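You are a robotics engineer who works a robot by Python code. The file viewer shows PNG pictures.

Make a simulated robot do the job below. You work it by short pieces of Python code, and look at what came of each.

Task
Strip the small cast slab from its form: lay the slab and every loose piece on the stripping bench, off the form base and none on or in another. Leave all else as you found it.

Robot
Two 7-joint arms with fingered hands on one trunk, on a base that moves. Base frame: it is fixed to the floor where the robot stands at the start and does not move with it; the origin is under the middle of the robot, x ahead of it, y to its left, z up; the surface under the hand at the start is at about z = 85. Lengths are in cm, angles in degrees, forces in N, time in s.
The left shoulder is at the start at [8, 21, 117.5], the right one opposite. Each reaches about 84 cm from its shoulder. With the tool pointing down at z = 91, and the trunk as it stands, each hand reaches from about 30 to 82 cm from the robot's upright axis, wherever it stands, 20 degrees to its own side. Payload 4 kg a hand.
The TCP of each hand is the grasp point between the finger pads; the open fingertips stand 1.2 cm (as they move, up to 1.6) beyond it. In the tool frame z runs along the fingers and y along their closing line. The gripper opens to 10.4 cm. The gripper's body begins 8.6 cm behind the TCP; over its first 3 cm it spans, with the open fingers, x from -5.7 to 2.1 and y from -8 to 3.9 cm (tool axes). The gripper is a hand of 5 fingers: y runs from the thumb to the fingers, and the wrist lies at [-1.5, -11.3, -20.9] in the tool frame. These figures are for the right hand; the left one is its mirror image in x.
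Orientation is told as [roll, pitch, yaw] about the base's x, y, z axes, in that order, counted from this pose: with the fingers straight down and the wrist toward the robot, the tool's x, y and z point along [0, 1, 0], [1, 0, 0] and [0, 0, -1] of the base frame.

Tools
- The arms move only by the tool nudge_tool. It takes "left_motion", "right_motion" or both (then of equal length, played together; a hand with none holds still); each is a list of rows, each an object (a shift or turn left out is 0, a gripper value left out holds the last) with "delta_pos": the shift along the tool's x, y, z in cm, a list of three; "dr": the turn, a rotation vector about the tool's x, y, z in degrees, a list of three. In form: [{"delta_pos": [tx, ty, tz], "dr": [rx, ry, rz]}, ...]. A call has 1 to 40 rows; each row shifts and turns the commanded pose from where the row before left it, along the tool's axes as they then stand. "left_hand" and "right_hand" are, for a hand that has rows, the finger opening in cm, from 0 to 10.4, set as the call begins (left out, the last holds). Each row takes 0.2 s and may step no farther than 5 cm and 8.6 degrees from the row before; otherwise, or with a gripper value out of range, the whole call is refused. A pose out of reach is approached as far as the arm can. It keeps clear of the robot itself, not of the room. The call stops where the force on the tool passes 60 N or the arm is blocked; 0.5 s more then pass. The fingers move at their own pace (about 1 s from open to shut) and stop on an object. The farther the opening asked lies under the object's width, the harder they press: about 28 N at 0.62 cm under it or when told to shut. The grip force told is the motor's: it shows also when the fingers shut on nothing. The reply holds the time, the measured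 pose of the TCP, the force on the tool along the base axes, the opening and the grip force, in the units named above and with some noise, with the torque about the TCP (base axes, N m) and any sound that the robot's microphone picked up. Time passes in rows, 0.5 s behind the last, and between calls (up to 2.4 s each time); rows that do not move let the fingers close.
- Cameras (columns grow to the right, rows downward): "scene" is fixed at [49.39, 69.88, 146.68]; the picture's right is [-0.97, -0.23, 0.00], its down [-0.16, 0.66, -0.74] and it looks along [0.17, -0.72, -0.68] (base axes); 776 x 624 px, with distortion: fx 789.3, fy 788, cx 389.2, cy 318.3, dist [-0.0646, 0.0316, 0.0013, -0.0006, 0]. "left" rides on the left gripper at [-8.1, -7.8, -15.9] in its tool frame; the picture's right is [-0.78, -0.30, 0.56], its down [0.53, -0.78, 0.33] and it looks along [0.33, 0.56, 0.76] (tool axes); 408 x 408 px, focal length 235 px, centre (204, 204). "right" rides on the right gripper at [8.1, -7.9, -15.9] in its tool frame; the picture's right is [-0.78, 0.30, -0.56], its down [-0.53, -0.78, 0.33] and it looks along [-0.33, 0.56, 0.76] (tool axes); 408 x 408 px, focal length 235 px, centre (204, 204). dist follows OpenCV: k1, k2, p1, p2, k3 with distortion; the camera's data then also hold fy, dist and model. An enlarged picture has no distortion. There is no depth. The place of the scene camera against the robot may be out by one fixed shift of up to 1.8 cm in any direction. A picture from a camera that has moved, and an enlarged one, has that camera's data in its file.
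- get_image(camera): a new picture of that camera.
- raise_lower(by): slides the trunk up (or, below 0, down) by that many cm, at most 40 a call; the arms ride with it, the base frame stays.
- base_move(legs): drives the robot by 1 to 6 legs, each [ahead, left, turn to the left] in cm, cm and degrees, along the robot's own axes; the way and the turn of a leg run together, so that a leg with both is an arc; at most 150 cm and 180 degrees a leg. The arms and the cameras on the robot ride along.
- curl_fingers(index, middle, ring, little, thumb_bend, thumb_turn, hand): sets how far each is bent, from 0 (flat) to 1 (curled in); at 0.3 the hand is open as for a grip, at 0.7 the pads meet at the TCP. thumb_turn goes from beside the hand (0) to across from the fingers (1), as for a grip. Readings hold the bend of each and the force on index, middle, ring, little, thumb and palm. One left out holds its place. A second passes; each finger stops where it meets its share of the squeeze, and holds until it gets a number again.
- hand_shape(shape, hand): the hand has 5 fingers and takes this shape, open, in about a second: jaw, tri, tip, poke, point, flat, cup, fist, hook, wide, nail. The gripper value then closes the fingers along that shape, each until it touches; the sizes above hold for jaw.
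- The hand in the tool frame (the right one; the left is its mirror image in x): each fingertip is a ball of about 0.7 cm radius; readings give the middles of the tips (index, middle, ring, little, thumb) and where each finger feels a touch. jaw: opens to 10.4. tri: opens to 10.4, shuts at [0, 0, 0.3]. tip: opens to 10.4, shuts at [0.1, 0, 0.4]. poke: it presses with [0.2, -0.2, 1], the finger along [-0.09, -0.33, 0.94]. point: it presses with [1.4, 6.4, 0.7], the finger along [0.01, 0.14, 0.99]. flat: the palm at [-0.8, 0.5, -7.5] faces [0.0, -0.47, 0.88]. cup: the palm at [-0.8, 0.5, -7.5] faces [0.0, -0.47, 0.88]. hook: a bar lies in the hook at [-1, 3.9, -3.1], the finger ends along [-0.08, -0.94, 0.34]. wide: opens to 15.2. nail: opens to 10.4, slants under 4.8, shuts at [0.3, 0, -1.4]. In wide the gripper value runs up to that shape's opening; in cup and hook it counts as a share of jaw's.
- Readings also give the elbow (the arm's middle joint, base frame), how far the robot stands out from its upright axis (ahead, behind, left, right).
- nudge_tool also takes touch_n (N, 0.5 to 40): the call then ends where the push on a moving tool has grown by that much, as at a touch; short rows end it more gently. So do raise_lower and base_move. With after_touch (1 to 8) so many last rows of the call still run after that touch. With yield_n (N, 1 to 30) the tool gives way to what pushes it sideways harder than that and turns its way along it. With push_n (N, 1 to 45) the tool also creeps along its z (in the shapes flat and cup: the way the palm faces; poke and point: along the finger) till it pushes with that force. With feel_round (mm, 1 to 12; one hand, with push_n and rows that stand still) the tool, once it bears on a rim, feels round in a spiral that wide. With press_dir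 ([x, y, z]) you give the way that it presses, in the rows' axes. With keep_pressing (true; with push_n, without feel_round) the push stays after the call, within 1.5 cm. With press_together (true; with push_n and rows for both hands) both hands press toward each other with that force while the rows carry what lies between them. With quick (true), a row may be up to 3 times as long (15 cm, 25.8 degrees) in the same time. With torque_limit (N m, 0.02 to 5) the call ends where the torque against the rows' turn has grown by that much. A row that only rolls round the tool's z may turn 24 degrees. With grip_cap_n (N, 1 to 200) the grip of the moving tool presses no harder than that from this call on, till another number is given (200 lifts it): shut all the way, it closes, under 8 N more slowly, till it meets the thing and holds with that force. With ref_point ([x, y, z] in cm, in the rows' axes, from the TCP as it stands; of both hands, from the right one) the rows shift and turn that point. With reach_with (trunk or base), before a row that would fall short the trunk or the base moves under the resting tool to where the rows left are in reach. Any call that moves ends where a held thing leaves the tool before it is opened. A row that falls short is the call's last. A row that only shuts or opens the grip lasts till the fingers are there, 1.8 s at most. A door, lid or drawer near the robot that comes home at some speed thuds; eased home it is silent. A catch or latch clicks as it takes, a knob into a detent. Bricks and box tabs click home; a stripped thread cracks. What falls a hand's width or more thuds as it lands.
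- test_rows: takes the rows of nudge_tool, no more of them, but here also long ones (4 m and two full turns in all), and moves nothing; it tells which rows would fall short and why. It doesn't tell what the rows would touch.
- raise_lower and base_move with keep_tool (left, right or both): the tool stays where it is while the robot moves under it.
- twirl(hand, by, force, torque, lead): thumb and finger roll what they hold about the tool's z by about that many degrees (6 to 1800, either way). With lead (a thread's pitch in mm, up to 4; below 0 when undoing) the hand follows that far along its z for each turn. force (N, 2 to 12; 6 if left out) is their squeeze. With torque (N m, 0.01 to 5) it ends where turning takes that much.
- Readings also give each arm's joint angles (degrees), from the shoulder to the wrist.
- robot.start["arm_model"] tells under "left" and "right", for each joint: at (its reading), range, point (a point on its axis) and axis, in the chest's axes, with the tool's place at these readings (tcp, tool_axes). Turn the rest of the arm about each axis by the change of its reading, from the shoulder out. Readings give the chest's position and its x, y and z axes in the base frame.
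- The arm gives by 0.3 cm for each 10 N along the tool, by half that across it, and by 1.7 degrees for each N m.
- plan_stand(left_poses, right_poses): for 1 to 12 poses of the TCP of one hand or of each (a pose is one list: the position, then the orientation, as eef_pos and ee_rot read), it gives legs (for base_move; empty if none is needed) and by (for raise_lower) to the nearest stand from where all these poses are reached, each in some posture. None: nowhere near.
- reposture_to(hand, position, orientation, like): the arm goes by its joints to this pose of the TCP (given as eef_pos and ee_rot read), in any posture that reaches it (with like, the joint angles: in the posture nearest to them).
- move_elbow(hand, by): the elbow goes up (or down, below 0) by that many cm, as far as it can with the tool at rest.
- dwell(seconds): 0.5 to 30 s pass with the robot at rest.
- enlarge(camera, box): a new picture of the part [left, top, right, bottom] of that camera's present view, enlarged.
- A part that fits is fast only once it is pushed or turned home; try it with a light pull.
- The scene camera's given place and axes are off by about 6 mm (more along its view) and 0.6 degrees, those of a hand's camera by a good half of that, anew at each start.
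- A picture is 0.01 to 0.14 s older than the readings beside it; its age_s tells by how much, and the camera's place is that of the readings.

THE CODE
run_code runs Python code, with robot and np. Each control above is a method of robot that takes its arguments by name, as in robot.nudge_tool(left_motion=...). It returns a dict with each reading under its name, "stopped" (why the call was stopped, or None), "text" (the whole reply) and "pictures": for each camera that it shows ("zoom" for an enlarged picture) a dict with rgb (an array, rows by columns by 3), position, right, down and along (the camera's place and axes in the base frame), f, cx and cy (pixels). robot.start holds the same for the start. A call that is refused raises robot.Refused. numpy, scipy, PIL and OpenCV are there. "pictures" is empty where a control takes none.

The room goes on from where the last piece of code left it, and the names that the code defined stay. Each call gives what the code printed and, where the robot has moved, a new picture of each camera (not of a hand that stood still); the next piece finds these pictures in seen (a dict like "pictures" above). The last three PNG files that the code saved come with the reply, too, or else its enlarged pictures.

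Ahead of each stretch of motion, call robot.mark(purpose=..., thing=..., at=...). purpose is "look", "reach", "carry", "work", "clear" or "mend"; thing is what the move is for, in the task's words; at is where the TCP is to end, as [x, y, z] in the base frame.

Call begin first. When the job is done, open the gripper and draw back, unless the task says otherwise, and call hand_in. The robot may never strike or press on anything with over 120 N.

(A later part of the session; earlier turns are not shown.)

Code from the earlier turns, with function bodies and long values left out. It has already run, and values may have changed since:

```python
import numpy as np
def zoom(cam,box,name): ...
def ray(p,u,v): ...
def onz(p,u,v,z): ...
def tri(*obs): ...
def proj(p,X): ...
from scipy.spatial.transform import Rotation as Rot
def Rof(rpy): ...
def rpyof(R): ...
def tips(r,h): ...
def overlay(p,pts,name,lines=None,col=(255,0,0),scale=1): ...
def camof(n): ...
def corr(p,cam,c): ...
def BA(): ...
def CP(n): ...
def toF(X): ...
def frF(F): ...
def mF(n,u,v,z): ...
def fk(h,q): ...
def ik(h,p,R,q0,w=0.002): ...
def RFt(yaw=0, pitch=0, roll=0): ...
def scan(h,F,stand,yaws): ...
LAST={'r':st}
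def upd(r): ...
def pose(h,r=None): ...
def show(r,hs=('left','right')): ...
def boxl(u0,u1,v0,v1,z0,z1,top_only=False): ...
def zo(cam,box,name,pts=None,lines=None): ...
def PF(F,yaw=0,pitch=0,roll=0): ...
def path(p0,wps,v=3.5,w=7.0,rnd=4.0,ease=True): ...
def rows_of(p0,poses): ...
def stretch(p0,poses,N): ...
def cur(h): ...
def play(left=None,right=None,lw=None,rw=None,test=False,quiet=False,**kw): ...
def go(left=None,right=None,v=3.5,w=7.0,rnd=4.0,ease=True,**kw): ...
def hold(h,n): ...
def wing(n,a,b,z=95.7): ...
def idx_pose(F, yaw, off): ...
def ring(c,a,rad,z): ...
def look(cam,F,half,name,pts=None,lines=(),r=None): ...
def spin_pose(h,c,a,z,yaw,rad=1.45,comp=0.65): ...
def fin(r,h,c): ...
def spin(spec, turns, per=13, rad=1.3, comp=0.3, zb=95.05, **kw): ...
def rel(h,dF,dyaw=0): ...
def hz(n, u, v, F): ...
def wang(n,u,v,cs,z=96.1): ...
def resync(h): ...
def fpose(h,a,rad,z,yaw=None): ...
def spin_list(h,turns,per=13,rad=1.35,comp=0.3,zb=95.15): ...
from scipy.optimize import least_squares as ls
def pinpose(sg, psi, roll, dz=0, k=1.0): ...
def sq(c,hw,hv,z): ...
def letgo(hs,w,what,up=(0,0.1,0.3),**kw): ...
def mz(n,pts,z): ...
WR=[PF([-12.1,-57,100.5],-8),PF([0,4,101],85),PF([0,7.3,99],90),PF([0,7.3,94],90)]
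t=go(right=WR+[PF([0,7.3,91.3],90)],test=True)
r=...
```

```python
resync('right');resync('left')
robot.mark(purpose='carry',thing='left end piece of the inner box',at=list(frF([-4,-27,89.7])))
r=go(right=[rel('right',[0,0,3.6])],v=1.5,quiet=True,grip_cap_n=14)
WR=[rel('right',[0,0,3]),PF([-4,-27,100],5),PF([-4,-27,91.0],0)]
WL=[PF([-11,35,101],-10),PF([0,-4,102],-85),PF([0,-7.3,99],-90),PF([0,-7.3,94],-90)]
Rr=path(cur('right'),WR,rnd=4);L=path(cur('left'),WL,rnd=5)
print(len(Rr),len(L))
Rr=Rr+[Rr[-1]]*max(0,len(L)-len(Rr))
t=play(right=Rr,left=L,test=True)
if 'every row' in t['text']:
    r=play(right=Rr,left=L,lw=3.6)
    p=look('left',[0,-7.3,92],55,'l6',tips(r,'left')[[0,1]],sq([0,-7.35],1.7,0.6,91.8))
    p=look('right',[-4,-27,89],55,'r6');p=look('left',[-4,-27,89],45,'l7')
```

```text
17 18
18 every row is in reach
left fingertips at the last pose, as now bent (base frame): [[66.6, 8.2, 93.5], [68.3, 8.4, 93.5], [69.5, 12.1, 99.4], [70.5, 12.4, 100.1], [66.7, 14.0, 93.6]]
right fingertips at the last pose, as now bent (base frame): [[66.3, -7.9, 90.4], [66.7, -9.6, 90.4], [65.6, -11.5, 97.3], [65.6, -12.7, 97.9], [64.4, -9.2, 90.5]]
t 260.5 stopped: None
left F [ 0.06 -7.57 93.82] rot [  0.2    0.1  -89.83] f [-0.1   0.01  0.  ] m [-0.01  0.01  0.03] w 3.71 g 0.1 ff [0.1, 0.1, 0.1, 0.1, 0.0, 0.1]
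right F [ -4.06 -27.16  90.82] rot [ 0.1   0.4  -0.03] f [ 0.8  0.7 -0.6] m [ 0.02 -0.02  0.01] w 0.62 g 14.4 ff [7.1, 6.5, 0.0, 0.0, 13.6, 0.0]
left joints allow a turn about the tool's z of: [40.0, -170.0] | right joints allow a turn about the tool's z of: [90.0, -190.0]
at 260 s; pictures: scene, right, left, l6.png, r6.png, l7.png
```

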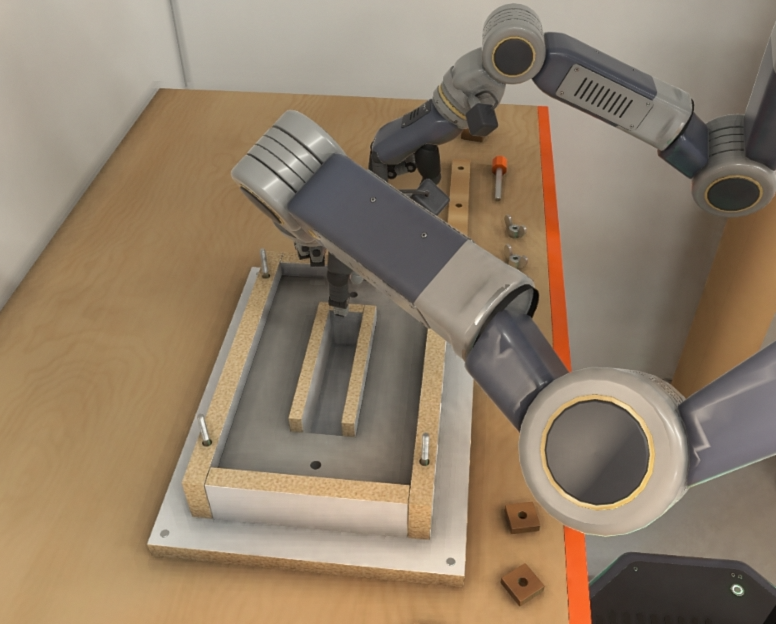

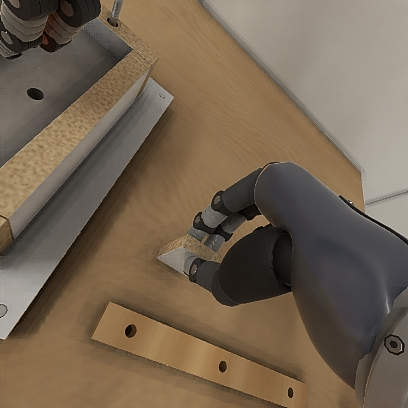

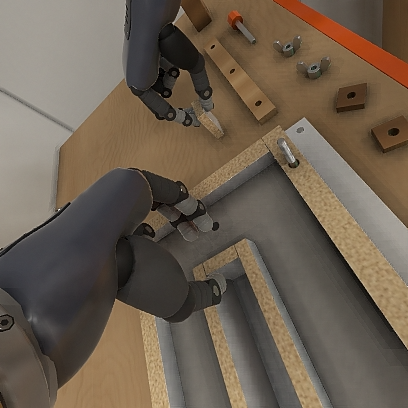

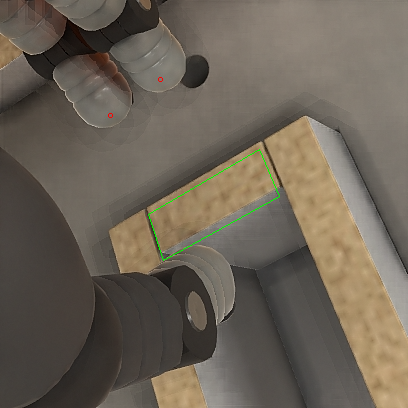

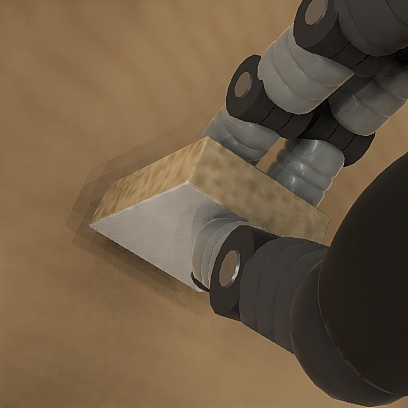

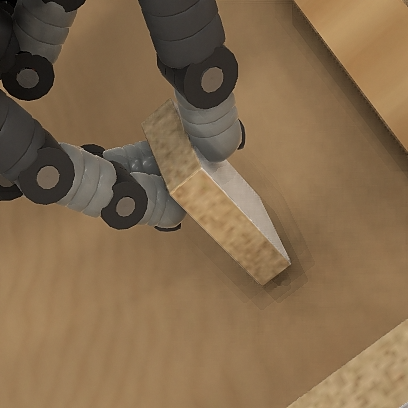

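```python
Q=[toF(tri((CP('r6'),*a),(CP('l7'),*b))[0]) for a,b in [((188,181),(199,167)),((207,136),(169,193)),((89,226),(291,264)),((99,195),(262,287))]]
print(np.array(Q));d=(Q[2]+Q[3]-Q[0]-Q[1])/2;print(d,np.linalg.norm(d),np.degrees(np.arctan2(d[0],-d[2])),np.degrees(np.arctan2(d[1],-d[2])))
print(toF(tips(LAST['r'],'right'))[[0,1,4]])
```

```text
[[ -4.9  -25.25  91.6 ]
 [ -3.82 -25.3   91.56]
 [ -4.96 -25.36  86.59]
 [ -3.97 -25.35  86.51]]
[-0.1  -0.08 -5.03] 5.028193456492771 -1.181518575279746 -0.9330855579528551
[[ -3.15 -26.24  90.42]
 [ -3.26 -28.05  90.48]
 [ -5.36 -27.01  90.5 ]]
at 260 s; pictures: none, as the robot has not moved
```

```python
resync('right');resync('left')
r=go(right=[PF([-4.06,-27.1,89.15],0)],left=[PF([0,-7.35,91.3],-90)],v=0.5,ease=False,touch_n=2.5)
resync('right');resync('left')
dl=toF(pose('left')[0])[2]
robot.mark(purpose='reach',thing='right end piece of the inner box',at=list(frF([0,-7.35,91.3])))
if dl>91.55: r=go(left=[PF([0,-7.35,91.3],-90)],v=0.5,ease=False,quiet=True)
r=play(right=[rel('right',[0,0,z]) for z in (0,0,0.1,0.3,1.0,2.2,3.6,4.6)],left=hold('left',8),rw=3.4,lw=0,grip_cap_n=18)
print(toF(tips(r,'left'))[[0,1,4]])
robot.mark(purpose='work',thing='right end piece of the inner box',at=list(frF([0,-6.8,97])))
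r=play(left=[rel('left',d) for d in [[0,0.15,0.02],[0,0.35,0.08],[0,0.55,0.25],[0,0.65,0.6],[0,0.7,1.1],[0,0.7,1.6]]],touch_n=15)
p=look('left',[0,-7.3,91],60,'l6');p=look('left',[-4,-27,88],45,'l7')
```

```text
t 262.3 stopped: stopped in row 6 (right hand): the force on the tool changed by as much as was asked; the commanded pose now lies on the row's line, as far along as the tool got
left F [-0.11 -7.33 91.87] rot [  0.2    0.1  -89.83] f [ 0.09 -0.11 -0.8 ] m [-0.01 -0.04  0.01] w 3.71 g 0.0 ff [0.0, 0.0, 0.1, 0.0, 0.0, 0.1]
right F [ -4.02 -27.03  89.64] rot [-0.3   0.1  -0.03] f [ 0.7   0.71 -0.5 ] m [ 0.02 -0.01  0.  ] w 0.62 g 14.5 ff [7.2, 6.5, 0.1, 0.0, 13.9, 0.0]
left joints allow a turn about the tool's z of: [40.0, -170.0] | right joints allow a turn about the tool's z of: [90.0, -190.0] | stopped in row 6 (right hand): the force on the tool changed by as much as was asked; the commanded pose now lies on the row's line, as far along as the tool got
t 266.3 stopped: None
left F [ 0.22 -7.4  91.23] rot [ -0.5    0.1  -90.33] f [1.01 1.48 0.7 ] m [-0.01  0.04  0.01] w 0.45 g 17.8 ff [10.6, 8.0, 0.1, 0.0, 19.0, 0.0]
right F [ -4.04 -27.24  94.19] rot [-0.3   0.   -0.03] f [-0.61 -0.02  0.2 ] m [ 0.03 -0.02  0.  ] w 3.35 g 0.1 ff [0.1, 0.0, 0.0, 0.0, 0.0, 0.1]
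left joints allow a turn about the tool's z of: [30.0, -170.0] | right joints allow a turn about the tool's z of: [80.0, -190.0]
[[-0.84 -8.22 90.79]
 [ 1.07 -8.28 90.9 ]
 [ 0.22 -6.15 90.82]]
t 268.2 stopped: None
left F [ 0.05 -6.63 92.89] rot [ -0.5    0.   -90.33] f [ 1.04 -0.54  0.5 ] m [ 0.   -0.05  0.  ] w 0.46 g 17.8 ff [10.4, 8.2, 0.0, 0.0, 18.4, 0.0]
left joints allow a turn about the tool's z of: [40.0, -170.0]
at 268 s; pictures: scene, right, left, l6.png, l7.png
```

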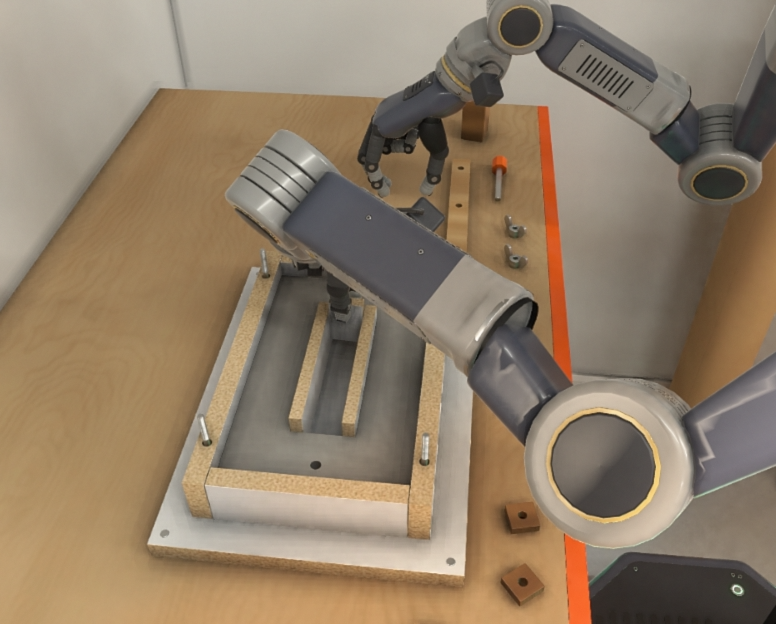

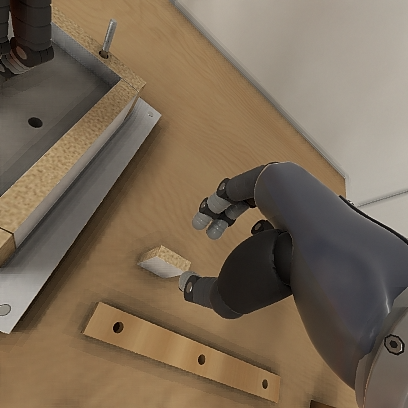

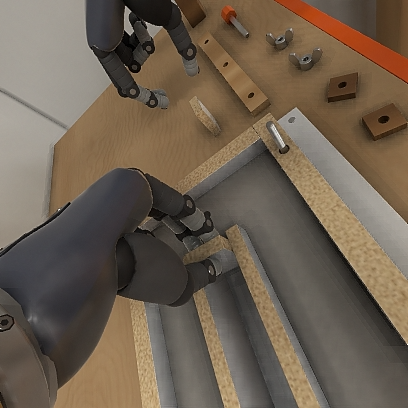

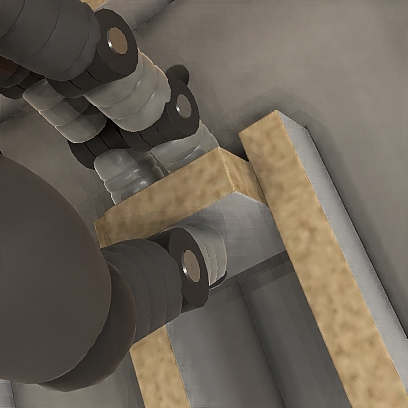

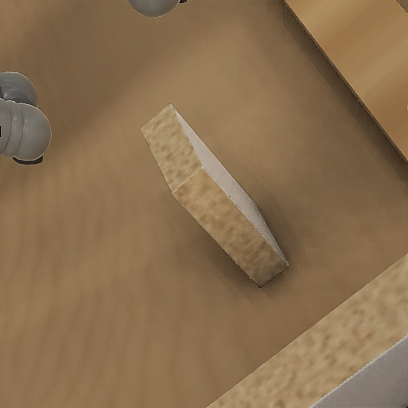

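```python
resync('right');resync('left')
robot.mark(purpose='carry',thing='right end piece of the inner box',at=list(frF([-12,56,89.4])))
r=go(left=[rel('left',[0,0,3.8])],v=1.5,quiet=True,grip_cap_n=14)
WL=[rel('left',[0,0,3]),PF([-5,25,101],-35),PF([-12,56,99],10),PF([-12,56,90.5],10)]
WR=[PF([-3.5,-26,101],0),PF([2.3,-2,101],0),PF([2.35,0,98],0),PF([2.35,0,94],0)]
L=path(cur('left'),WL,rnd=4,v=4.2);Rr=path(cur('right'),WR,rnd=4)
print(len(Rr),len(L))
Rr=hold('right',max(0,len(L)-len(Rr)))+Rr
t=play(right=Rr,left=L,test=True)
if 'every row' in t['text']:
    r=play(right=Rr,left=L)
    p=look('right',[2.35,0,92],80,'r6',tips(r,'right')[[0,1]],sq([2.35,0],0.6,7.95,91.8))
    p=look('scene',[0,0,92],90,'s6',tips(r,'right')[[0,1,4]],sq([2.35,0],0.6,7.95,91.8))
    p=look('left',[-12,56,89],55,'l6')
```

```text
13 20
20 every row is in reach
left fingertips at the last pose, as now bent (base frame): [[47.7, 71.8, 89.9], [47.2, 73.5, 90.0], [45.4, 74.7, 97.0], [45.0, 75.8, 97.5], [45.4, 71.9, 90.1]]
right fingertips at the last pose, as now bent (base frame): [[70.7, 20.2, 93.7], [70.9, 18.5, 93.7], [68.0, 16.4, 99.6], [68.1, 15.2, 100.3], [65.9, 18.6, 93.8]]
t 274.7 stopped: None
left F [-12.    56.21  90.58] rot [ 0.1  -0.2   9.97] f [ 0.24 -0.44 -0.8 ] m [-0.01  0.01  0.03] w 0.43 g 13.5 ff [8.3, 6.3, 0.0, 0.0, 14.7, 0.0]
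right F [ 2.54  0.16 93.97] rot [-0.1  -0.1  -0.03] f [0.6  0.73 0.  ] m [-0.   -0.01  0.  ] w 3.35 g 0.0 ff [0.1, 0.1, 0.0, 0.0, 0.1, 0.0]
left joints allow a turn about the tool's z of: [90.0, -180.0] | right joints allow a turn about the tool's z of: [100.0, -130.0]
at 275 s; pictures: scene, right, left, r6.png, s6.png, l6.png
```

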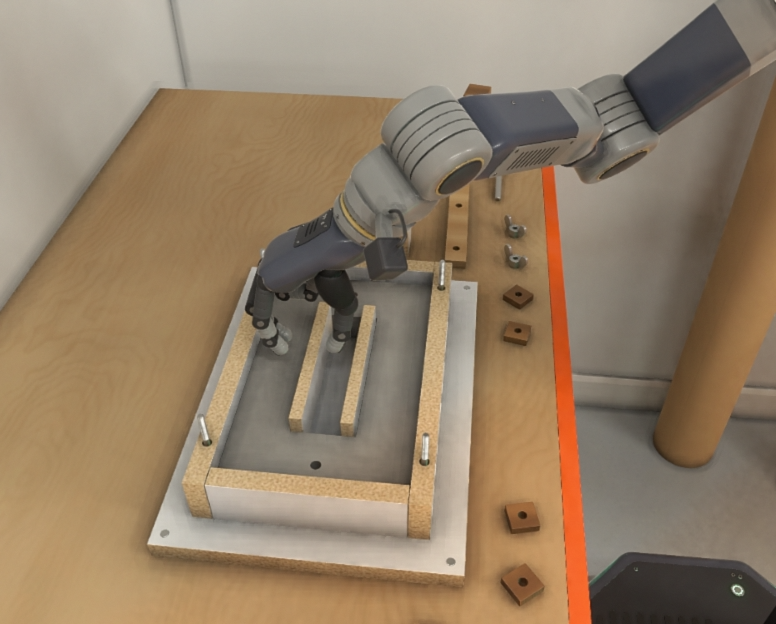

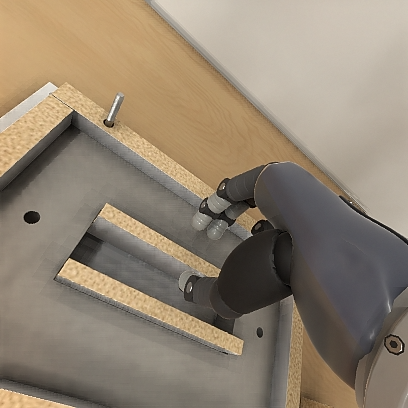

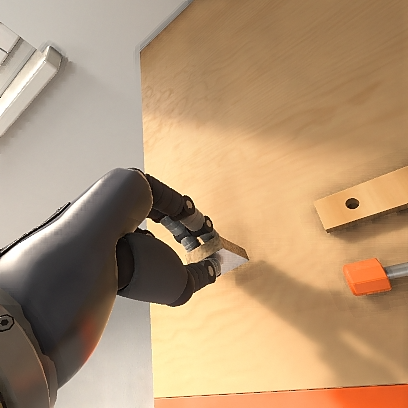

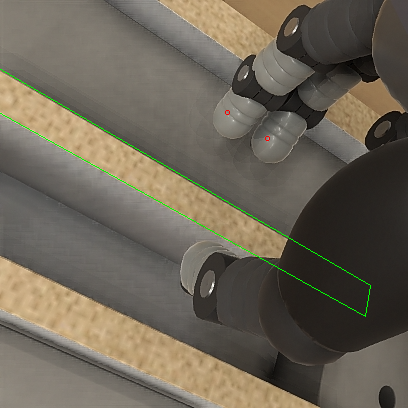

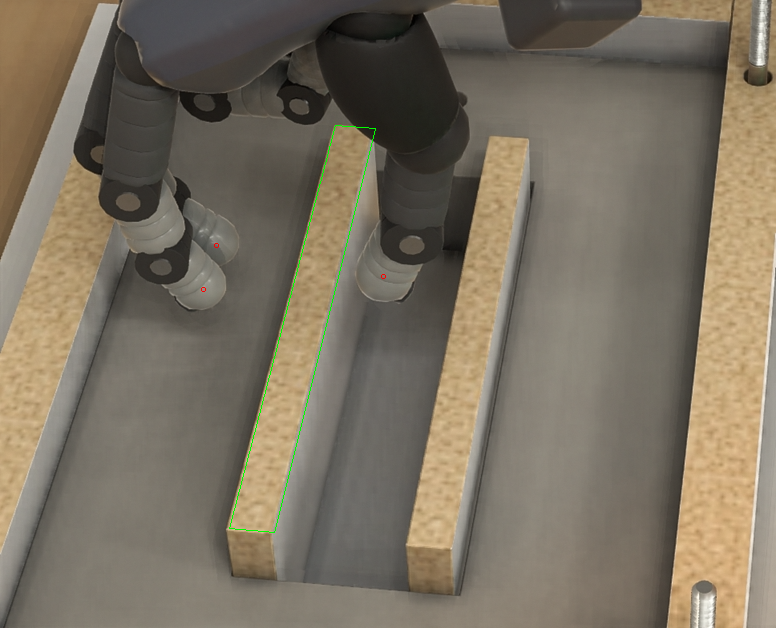

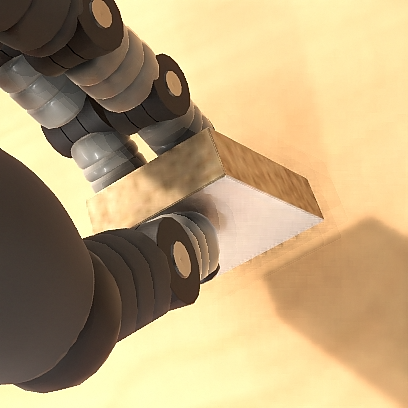

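```python
def fitbox(obs,half,x0):
    # obs: (picture,(sx,sy,sz),u,v); pose in form axes: centre + rpy
    def f(x):
        R=Rot.from_euler('xyz',x[3:],degrees=True).as_matrix()
        return np.concatenate([proj(CP(n),frF(x[:3]+R@(np.array(sg)*half)))[0]-[u,v] for n,sg,u,v in obs])
    s=ls(f,x0);return s.x,np.abs(s.fun).max()
x,e=fitbox([('l6',(-1,-1,1),225,175),('l6',(1,-1,1),212,127),('l6',(-1,-1,-1),324,218),('l6',(1,-1,-1),316,190),('l6',(-1,1,1),90,228),('l6',(1,1,1),87,200)],np.array([0.6,1.72,2.5]),[-12,56,88.7,0,0,10])
print(x,e)
if max(abs(x[3]),abs(x[4]))<7:
    resync('right');resync('left')
    r=go(left=[PF([-12,56.2,89.05],10)],right=[PF([2.35,0,91.9],0)],v=0.5,ease=False,touch_n=2.5)
    resync('right');resync('left')
    robot.mark(purpose='reach',thing='far long board of the inner box',at=list(frF([2.35,0,91.2])))
    r=play(left=[rel('left',[0,0,z]) for z in (0,0,0.1,0.3,1.0,2.2,3.6,4.6)],right=path(cur('right'),[PF([2.35,0,91.2],0)],v=0.5,ease=False),lw=3.4)
    r=play(right=hold('right',1),rw=0,grip_cap_n=22)
    print(toF(tips(r,'right'))[[0,1,4]])
    robot.mark(purpose='work',thing='far long board of the inner box',at=list(frF([1.7,0,97])))
    r=play(right=[rel('right',d) for d in [[-0.15,0,0.02],[-0.35,0,0.08],[-0.55,0,0.25],[-0.65,0,0.6],[-0.7,0,1.1],[-0.7,0,1.6]]],touch_n=15)
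    p=look('scene',[0,0,92],90,'s6')
```

```text
[-11.91  56.23  88.41   0.48   4.17   5.75] 10.814985439661598
t 276.3 stopped: stopped in row 5 (left hand): the force on the tool changed by as much as was asked; the commanded pose now lies on the row's line, as far along as the tool got
left F [-12.04  56.15  89.29] rot [ 0.1  -0.2   9.97] f [-0.1   0.01  0.6 ] m [ 0.01 -0.    0.  ] w 0.49 g 13.4 ff [8.5, 6.8, 0.1, 0.0, 15.4, 0.0]
right F [ 2.23 -0.02 92.65] rot [-0.1  -0.1  -0.03] f [ 0.05 -0.41  0.5 ] m [-0.01  0.01  0.  ] w 3.35 g 0.1 ff [0.0, 0.0, 0.0, 0.0, 0.1, 0.0]
left joints allow a turn about the tool's z of: [90.0, -180.0] | right joints allow a turn about the tool's z of: [100.0, -130.0] | stopped in row 5 (left hand): the force on the tool changed by as much as was asked; the commanded pose now lies on the row's line, as far along as the tool got
t 278.3 stopped: None
left F [-12.08  56.09  94.06] rot [ 0.1  -0.2   9.97] f [ 0.14  0.28 -0.9 ] m [ 0.01 -0.    0.01] w 3.2 g 0.1 ff [0.0, 0.0, 0.0, 0.0, 0.1, 0.0]
right F [ 2.23  0.1  91.28] rot [-0.   -0.2  -0.03] f [0.13 0.99 1.3 ] m [ 0.   -0.05 -0.01] w 3.35 g 0.1 ff [1.3, 0.6, 0.0, 0.0, 0.0, 0.0]
left joints allow a turn about the tool's z of: [100.0, -190.0] | right joints allow a turn about the tool's z of: [100.0, -130.0]
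t 280.2 stopped: None
right F [ 2.36  0.   91.34] rot [ 0.1  -0.1  -0.03] f [-0.08 -2.11  2.5 ] m [-0.   -0.03 -0.05] w 0.52 g 22.3 ff [13.2, 10.5, 0.1, 0.0, 21.1, 0.0]
right joints allow a turn about the tool's z of: [100.0, -130.0]
[[ 3.26  1.07 90.95]
 [ 3.32 -0.54 90.89]
 [ 1.11  0.07 91.03]]
t 281.9 stopped: None
right F [ 1.56  0.03 92.92] rot [ 0.1  -0.1   0.07] f [ 0.87  1.19 -1.4 ] m [0.   0.01 0.06] w 0.55 g 22.2 ff [10.9, 10.4, 0.1, 0.1, 20.7, 0.1]
right joints allow a turn about the tool's z of: [100.0, -130.0]
at 282 s; pictures: scene, right, left, s6.png
```

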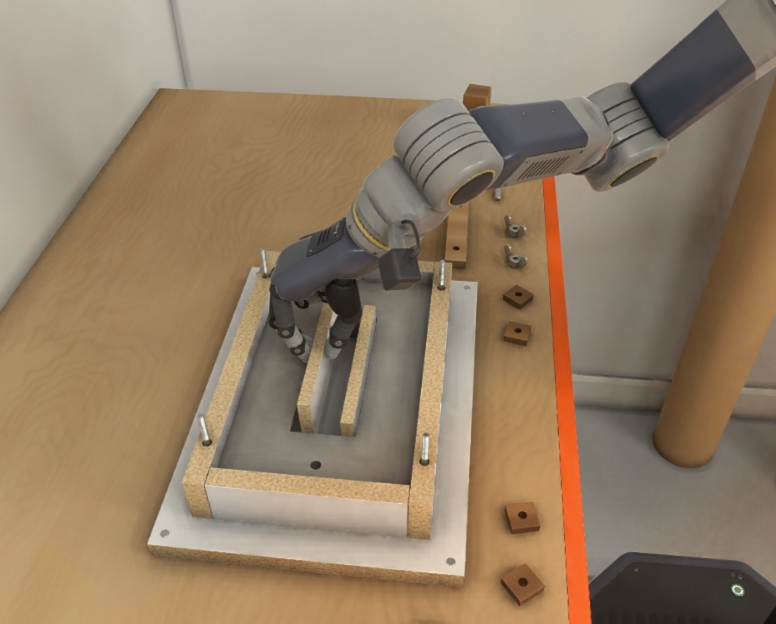

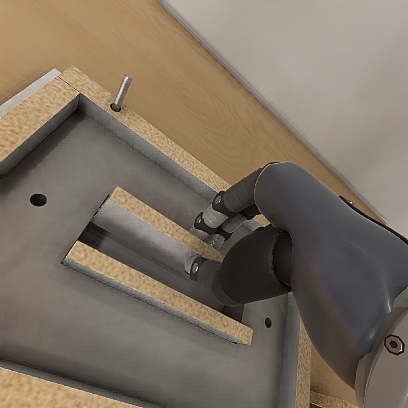

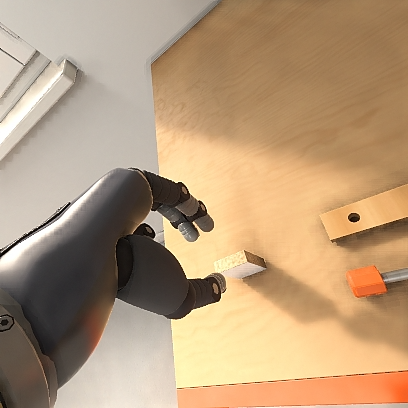

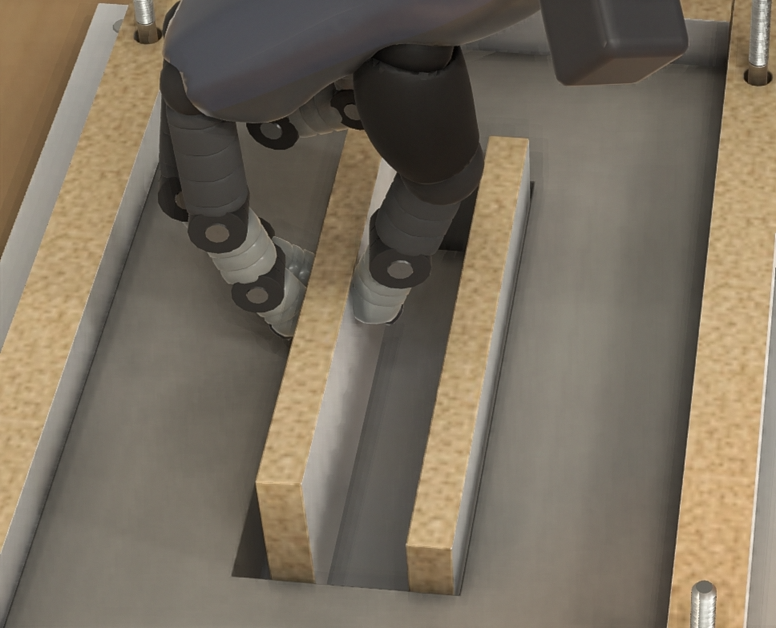

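```python
resync('right')
robot.mark(purpose='carry',thing='far long board of the inner box',at=list(frF([2.5,-51,89.5])))
r=go(right=[PF([1.55,0,101],0),PF([2.5,-51,99.5],0),PF([2.5,-51,90.7],0)],rnd=3.5,grip_cap_n=18)
p=look('scene',[2.5,-48,88],70,'s6')
```

```text
t 287.2 stopped: None
right F [  2.5  -51.13  90.29] rot [ 0.   -0.1  -0.03] f [ 0.28  0.57 -0.4 ] m [ 0.01  0.03 -0.05] w 0.56 g 18.4 ff [8.4, 8.2, 0.1, 0.1, 16.5, 0.0]
right joints allow a turn about the tool's z of: [120.0, -50.0]
at 287 s; pictures: scene, right, s6.png
```

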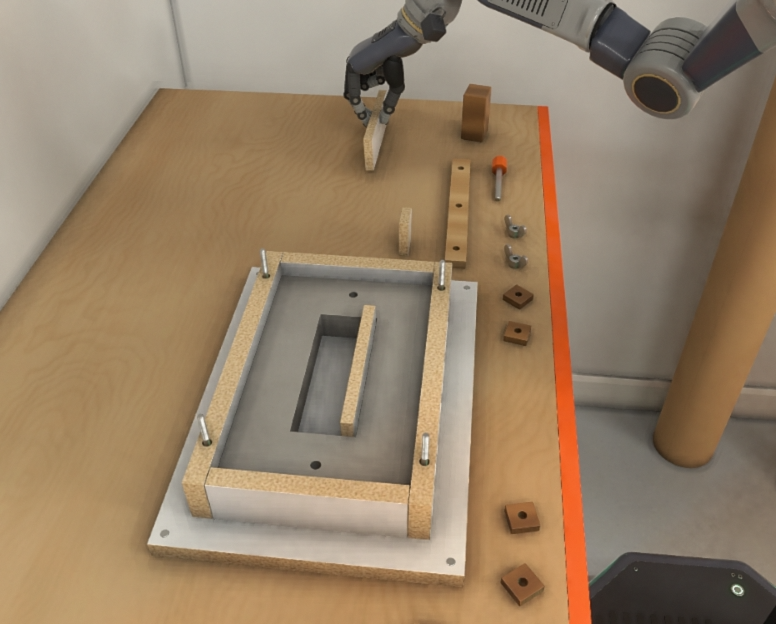

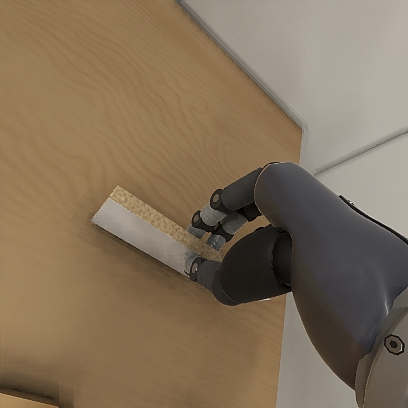

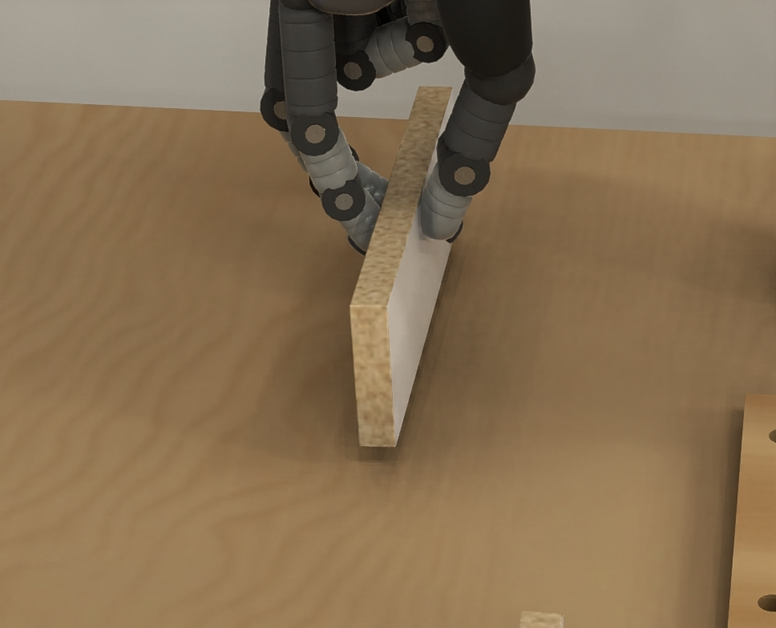

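```python
x,e=fitbox([('s6',(1,1,1),351,305),('s6',(-1,1,1),386,306),('s6',(1,1,-1),360,445),('s6',(-1,1,-1),395,447),('s6',(1,-1,1),419,87),('s6',(-1,-1,1),451,87)],np.array([0.6,7.95,2.5]),[2.5,-51,88.2,0,0,0])
print(x,e)
if abs(x[4])<6:
    resync('right')
    r=go(right=[PF([2.5,-51.1,89.2],0)],v=0.4,ease=False,touch_n=2.5)
    resync('right')
    r=letgo(['right'],3.4,'far long board of the inner box')
    robot.mark(purpose='reach',thing='near long board of the inner box',at=list(frF([-2.25,0,91.45])))
    r=go(right=[PF([2.5,-51,99.5],0),PF([-2.25,-2,101],0),PF([-2.25,0,98],0),PF([-2.25,0,93.5],0)],rnd=4,v=4.2)
    p=look('scene',[0,0,92],90,'s6',tips(r,'right')[[0,1,4]],sq([-2.25,0],0.6,7.95,91.8))
```

```text
[  2.44 -51.93  88.01   1.5    2.23  -0.85] 1.3619345639870062
t 288.3 stopped: None
right F [  2.44 -50.91  89.29] rot [ 0.   -0.1  -0.03] f [-0.74  0.5  -0.1 ] m [ 0.    0.02 -0.01] w 0.47 g 17.5 ff [8.2, 9.2, 0.0, 0.0, 17.5, 0.0]
right joints allow a turn about the tool's z of: [120.0, -40.0]
t 295.1 stopped: None
right F [-2.17  0.21 93.74] rot [ 0.2   0.2  -0.03] f [-0.32 -0.16 -0.9 ] m [ 0.01 -0.   -0.01] w 3.33 g 0.0 ff [0.0, 0.0, 0.0, 0.0, 0.0, 0.0]
right joints allow a turn about the tool's z of: [60.0, -170.0]
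at 295 s; pictures: scene, right, s6.png
```

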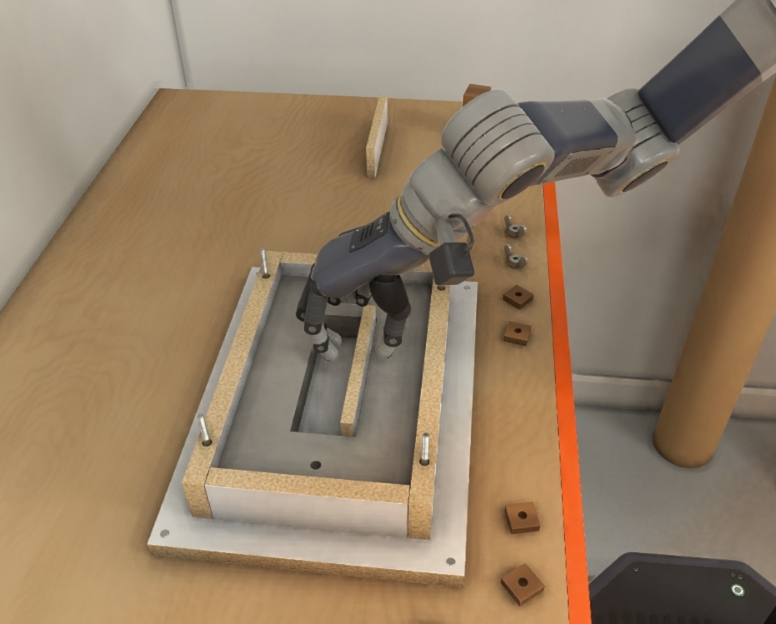

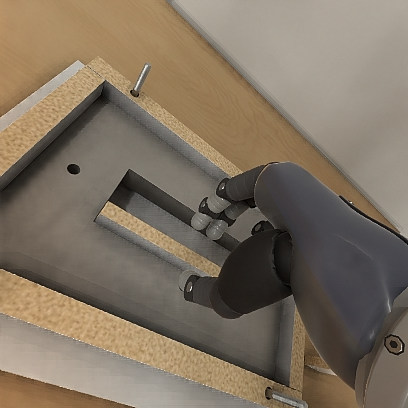

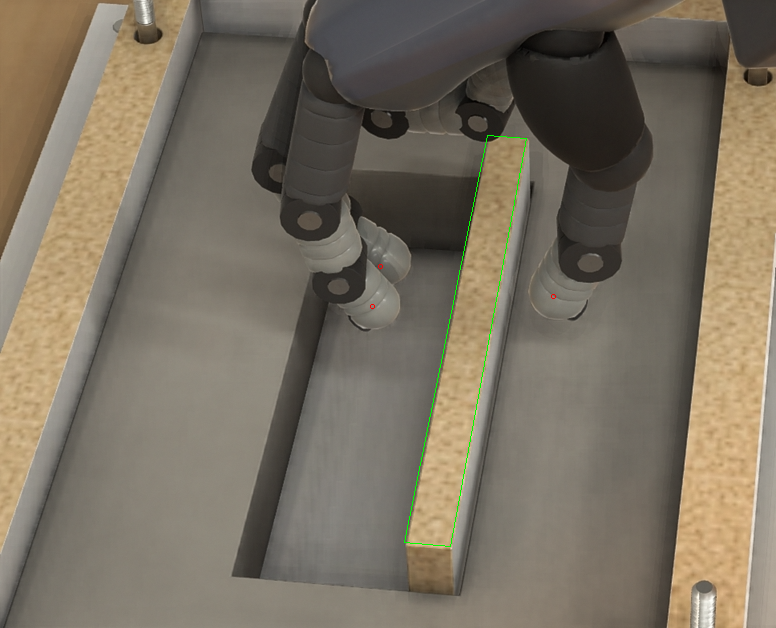

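```python
resync('right')
r=go(right=[PF([-2.2,0,91.35],0)],v=1.0,quiet=True)
r=play(right=hold('right',1),rw=0,grip_cap_n=20)
print(toF(tips(r,'right'))[[0,1,4]])
robot.mark(purpose='carry',thing='near long board of the inner box',at=list(frF([2.5,-31.5,89.5])))
r=play(right=[rel('right',d) for d in [[0.15,0,0.02],[0.35,0,0.1],[0.55,0,0.35],[0.65,0,0.8],[0.7,0,1.3]]],touch_n=15)
p=look('scene',[0,0,92],90,'s7')
if not r['stopped'] and r['right_width']>0.3:
    resync('right')
    r=go(right=[PF([-1.5,0,101],0),PF([2.5,-31.5,100],0),PF([2.5,-31.5,90.6],0)],rnd=3.5,grip_cap_n=18)
    p=look('scene',[2.5,-30,88],80,'s6')
```

```text
t 298.2 stopped: None
right F [-2.3  -0.12 91.38] rot [-0.1   0.2   0.07] f [ 1.49  1.31 -0.6 ] m [0.01 0.01 0.1 ] w 0.58 g 20.2 ff [10.1, 10.7, 0.0, 0.0, 19.9, 0.1]
right joints allow a turn about the tool's z of: [70.0, -160.0]
[[-1.5   0.66 90.94]
 [-1.44 -1.53 91.  ]
 [-3.65 -0.27 91.03]]
t 299.6 stopped: None
right F [-1.67 -0.3  92.67] rot [-0.2   0.2  -0.03] f [-0.34  0.45 -0.5 ] m [0.01 0.01 0.  ] w 0.37 g 19.5 ff [9.1, 10.7, 0.0, 0.0, 19.7, 0.0]
right joints allow a turn about the tool's z of: [130.0, -160.0]
t 303.2 stopped: None
right F [  2.76 -31.46  90.48] rot [ 0.3  -0.3  -0.03] f [ 0.55 -0.38 -0.6 ] m [ 0.02 -0.01 -0.04] w 0.33 g 18.0 ff [9.0, 9.1, 0.1, 0.0, 18.0, 0.1]
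right joints allow a turn about the tool's z of: [150.0, -110.0]
at 303 s; pictures: scene, right, s7.png, s6.png
```

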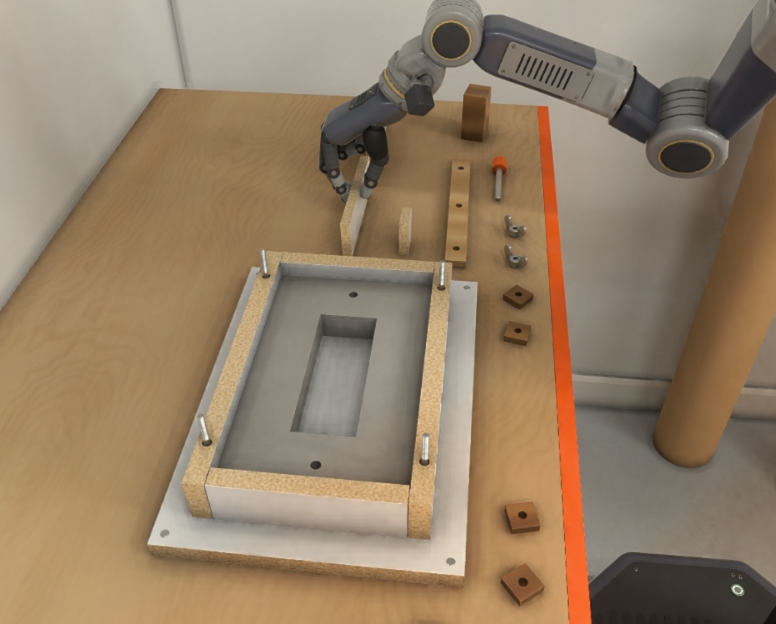

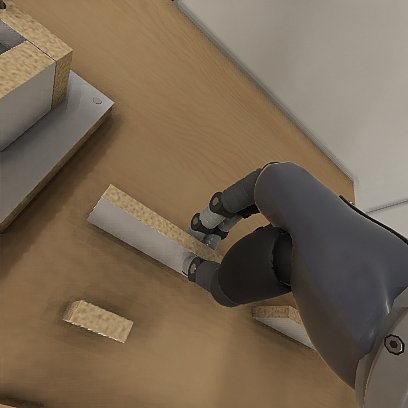

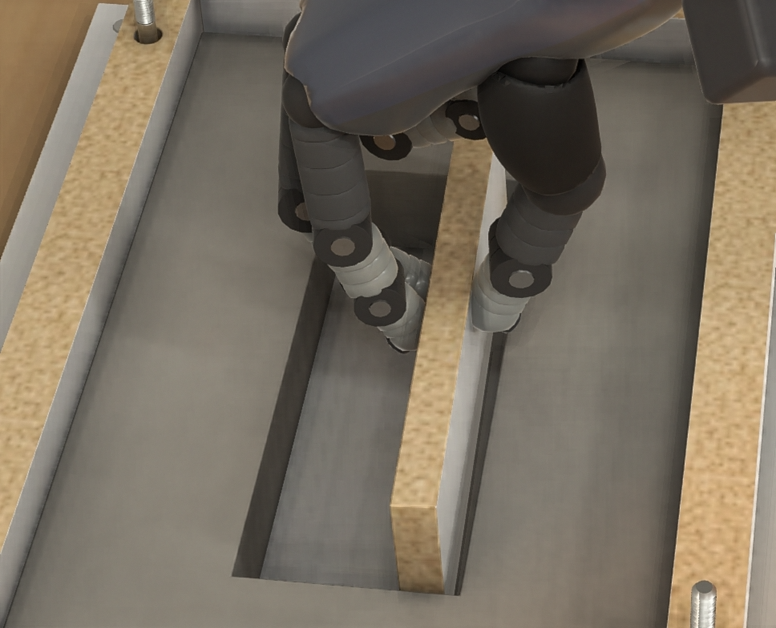

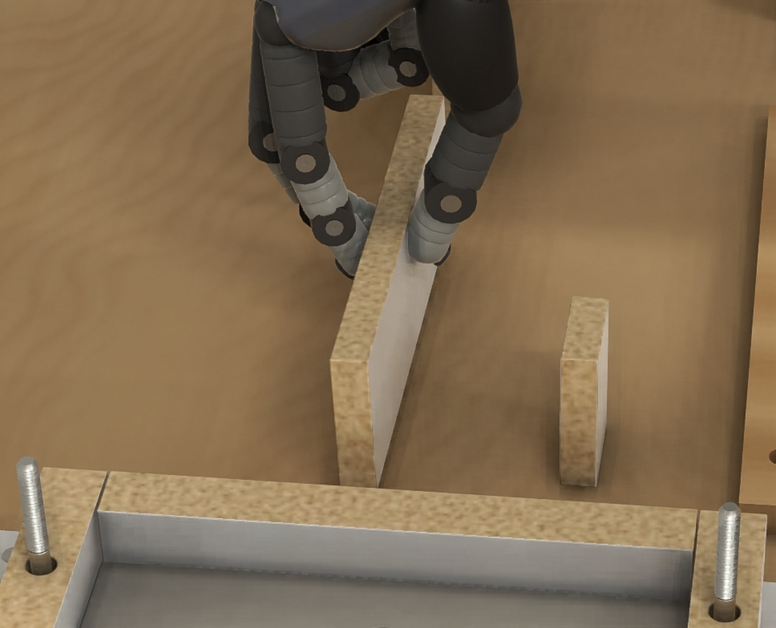

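```python
resync('right')
r=go(right=[PF([2.7,-31.5,89.2],0)],v=0.4,ease=False,touch_n=2.5)
zoom('scene',[140,230,490,590],'s8')
resync('right')
r=letgo(['right'],3.9,'near long board of the inner box')
robot.mark(purpose='reach',thing='far side board',at=list(frF([9.45,0,91.35])))
r=go(right=[PF([2.7,-31.5,100],0),PF([9.45,-2,101.5],0),PF([9.45,0,98],0),PF([9.45,0,93.5],0)],rnd=4,v=4.0)
p=look('scene',[9.45,0,92],90,'s6',tips(r,'right')[[0,1,4]],sq([9.45,0],0.92,15.9,91.8))
```

```text
t 304.7 stopped: stopped in row 4 (right hand): the force on the tool changed by as much as was asked; the commanded pose now lies on the row's line, as far along as the tool got
right F [  2.48 -31.37  89.42] rot [-0.4   0.3  -0.13] f [-0.55 -0.33 -0.6 ] m [-0.01  0.   -0.01] w 0.33 g 17.8 ff [9.1, 9.0, 0.0, 0.0, 18.0, 0.0]
right joints allow a turn about the tool's z of: [150.0, -110.0] | stopped in row 4 (right hand): the force on the tool changed by as much as was asked; the commanded pose now lies on the row's line, as far along as the tool got
t 311.2 stopped: None
right F [ 9.41 -0.07 93.43] rot [ 0.2  -0.2  -0.33] f [-0.41 -0.05 -0.3 ] m [-0.    0.04 -0.03] w 4.1 g 0.1 ff [0.0, 0.0, 0.0, 0.0, 0.0, 0.0]
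right joints allow a turn about the tool's z of: [70.0, -90.0]
at 311 s; pictures: scene, right, s8.png, s6.png
```

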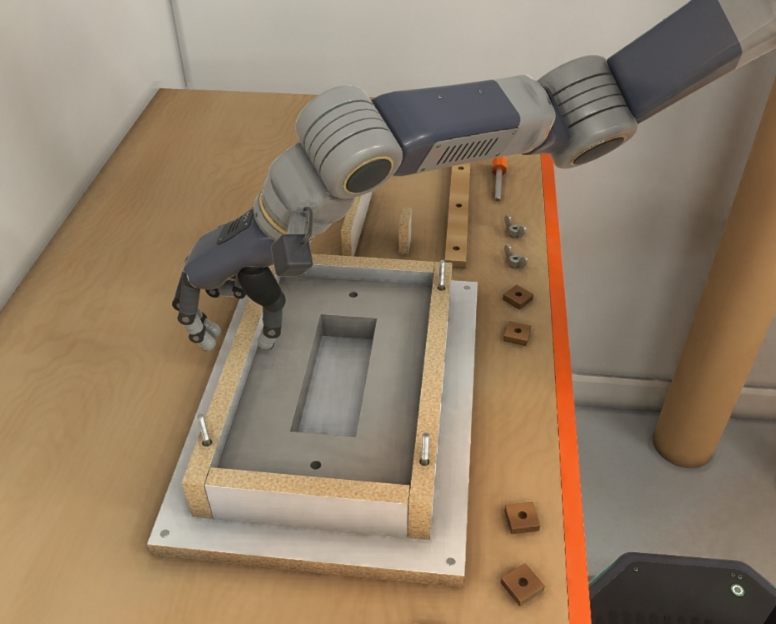

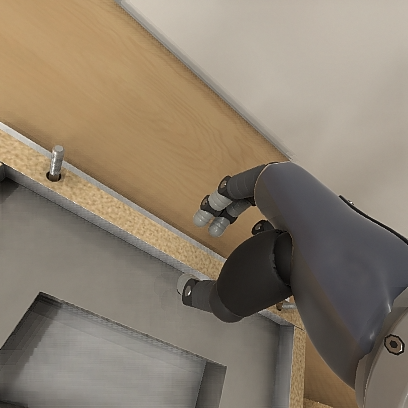

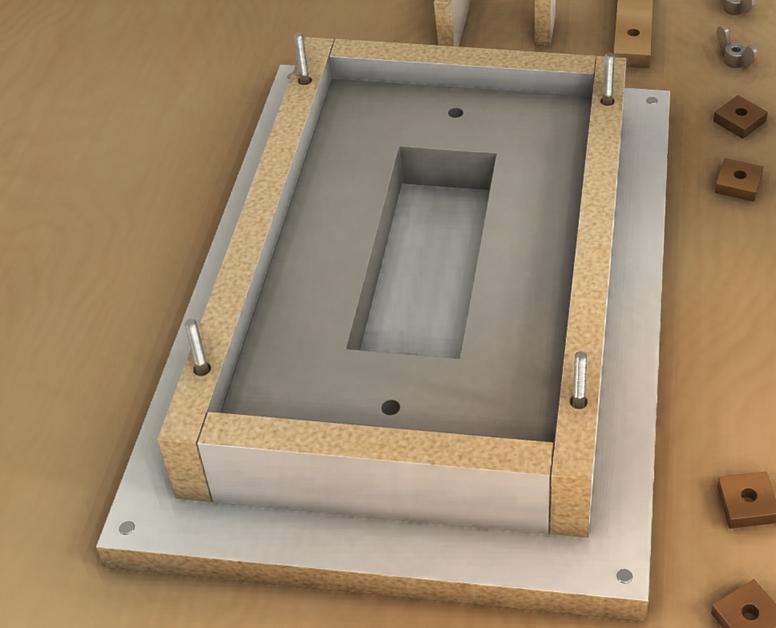

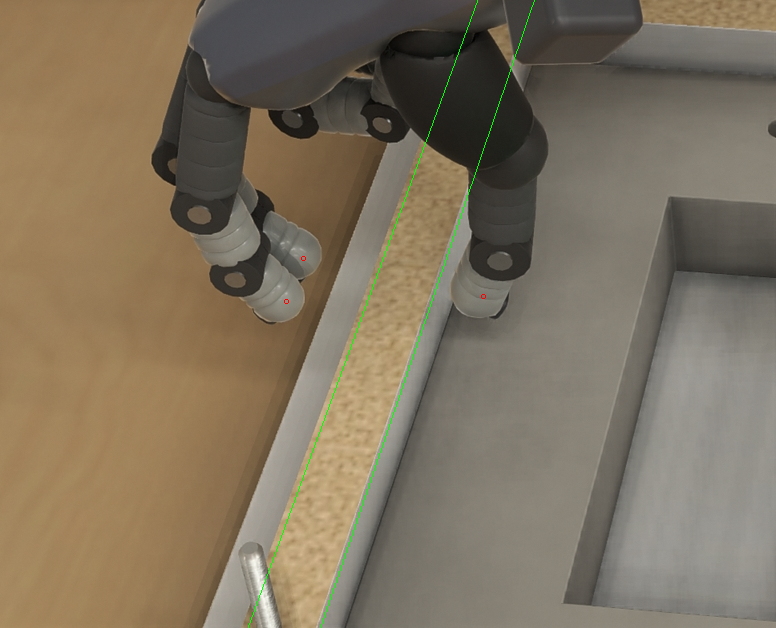

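```python
resync('right')
r=go(right=[PF([9.6,0,91.3],0)],v=1.0,quiet=True)
r=play(right=hold('right',1),rw=0,grip_cap_n=26)
print(toF(tips(r,'right'))[[0,1,4]])
robot.mark(purpose='work',thing='far side board',at=list(frF([9.6,0,101])))
r=play(right=[rel('right',d) for d in [[0.08,0,0.1],[0.1,0,0.3],[0.1,0,0.6],[0.08,0,1.0],[0.05,0,1.5],[0.05,0,2.0],[0.05,0,2.5]]],touch_n=15)
zoom('scene',[140,230,490,590],'s8');
```

```text
t 314.0 stopped: None
right F [ 9.67 -0.22 91.4 ] rot [ 0.1  -0.1   0.37] f [-0.41 -0.05 -0.1 ] m [ 0.02 -0.   -0.03] w 1.48 g 26.0 ff [7.2, 4.7, 0.1, 0.0, 12.2, 0.0]
right joints allow a turn about the tool's z of: [60.0, -90.0]
[[10.7   0.72 90.97]
 [10.87 -1.13 91.05]
 [ 7.99 -0.24 91.04]]
t 315.9 stopped: None
right F [ 9.62 -0.11 93.94] rot [ 0.1  -0.1  -0.03] f [ 1.1  -1.56 -2.3 ] m [-0.04 -0.02 -0.16] w 0.87 g 25.8 ff [18.2, 9.6, 0.0, 0.0, 26.8, 0.0]
right joints allow a turn about the tool's z of: [70.0, -90.0]
at 316 s; pictures: scene, right, s8.png
```

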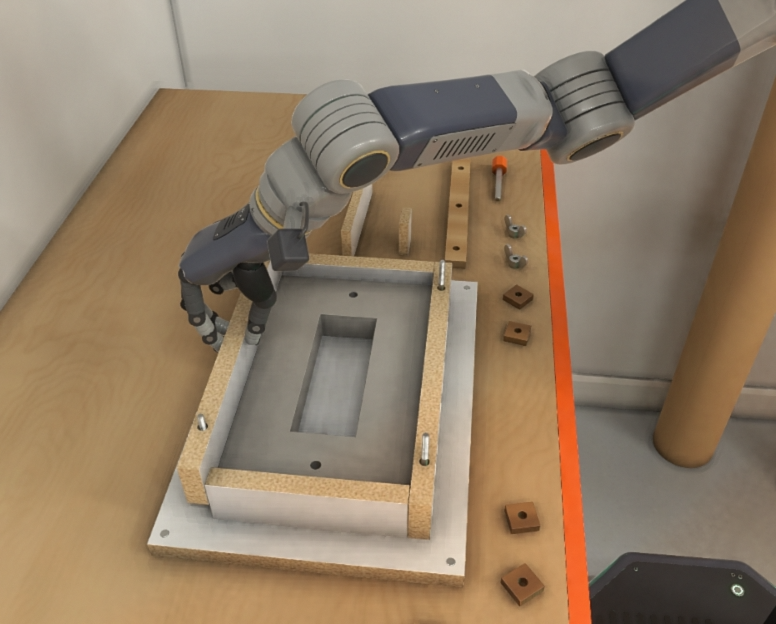

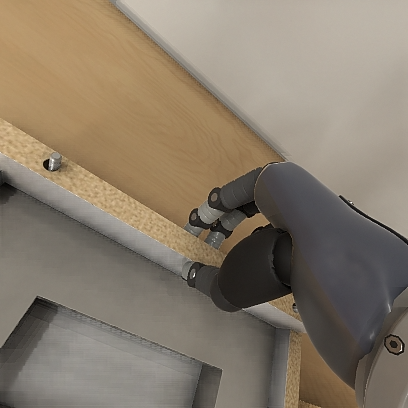

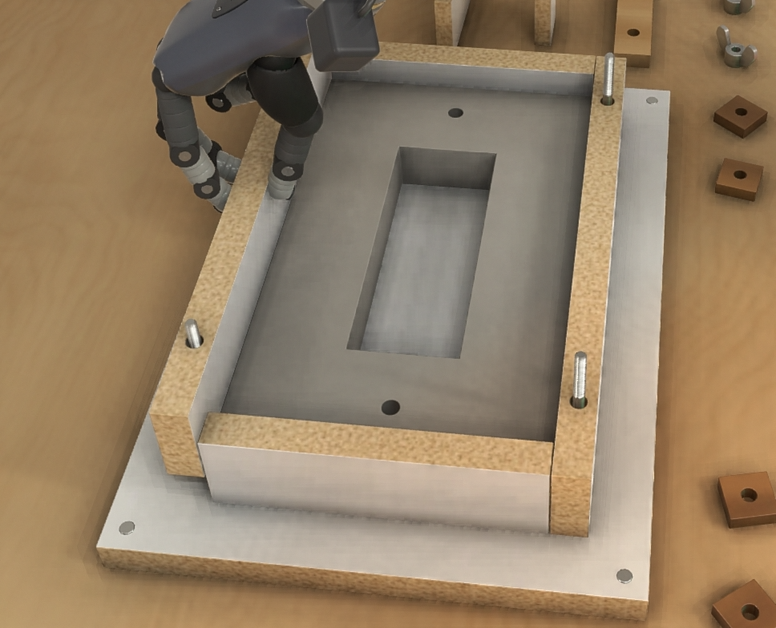

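```python
r=go(right=[rel('right',[0,0,7.8])],v=0.5,ease=False,touch_n=8)
zoom('scene',[120,170,490,590],'s8');p=look('right',[9.5,10,97],80,'r6')
```

```text
t 319.6 stopped: None
right F [  9.58  -0.07 101.85] rot [ 0.1  -0.1   0.37] f [-0.75  0.4  -1.7 ] m [ 0.03 -0.01  0.  ] w 1.06 g 26.0 ff [13.7, 12.9, 0.0, 0.0, 25.3, 0.0]
right joints allow a turn about the tool's z of: [70.0, -100.0]
at 320 s; pictures: scene, right, s8.png, r6.png
```

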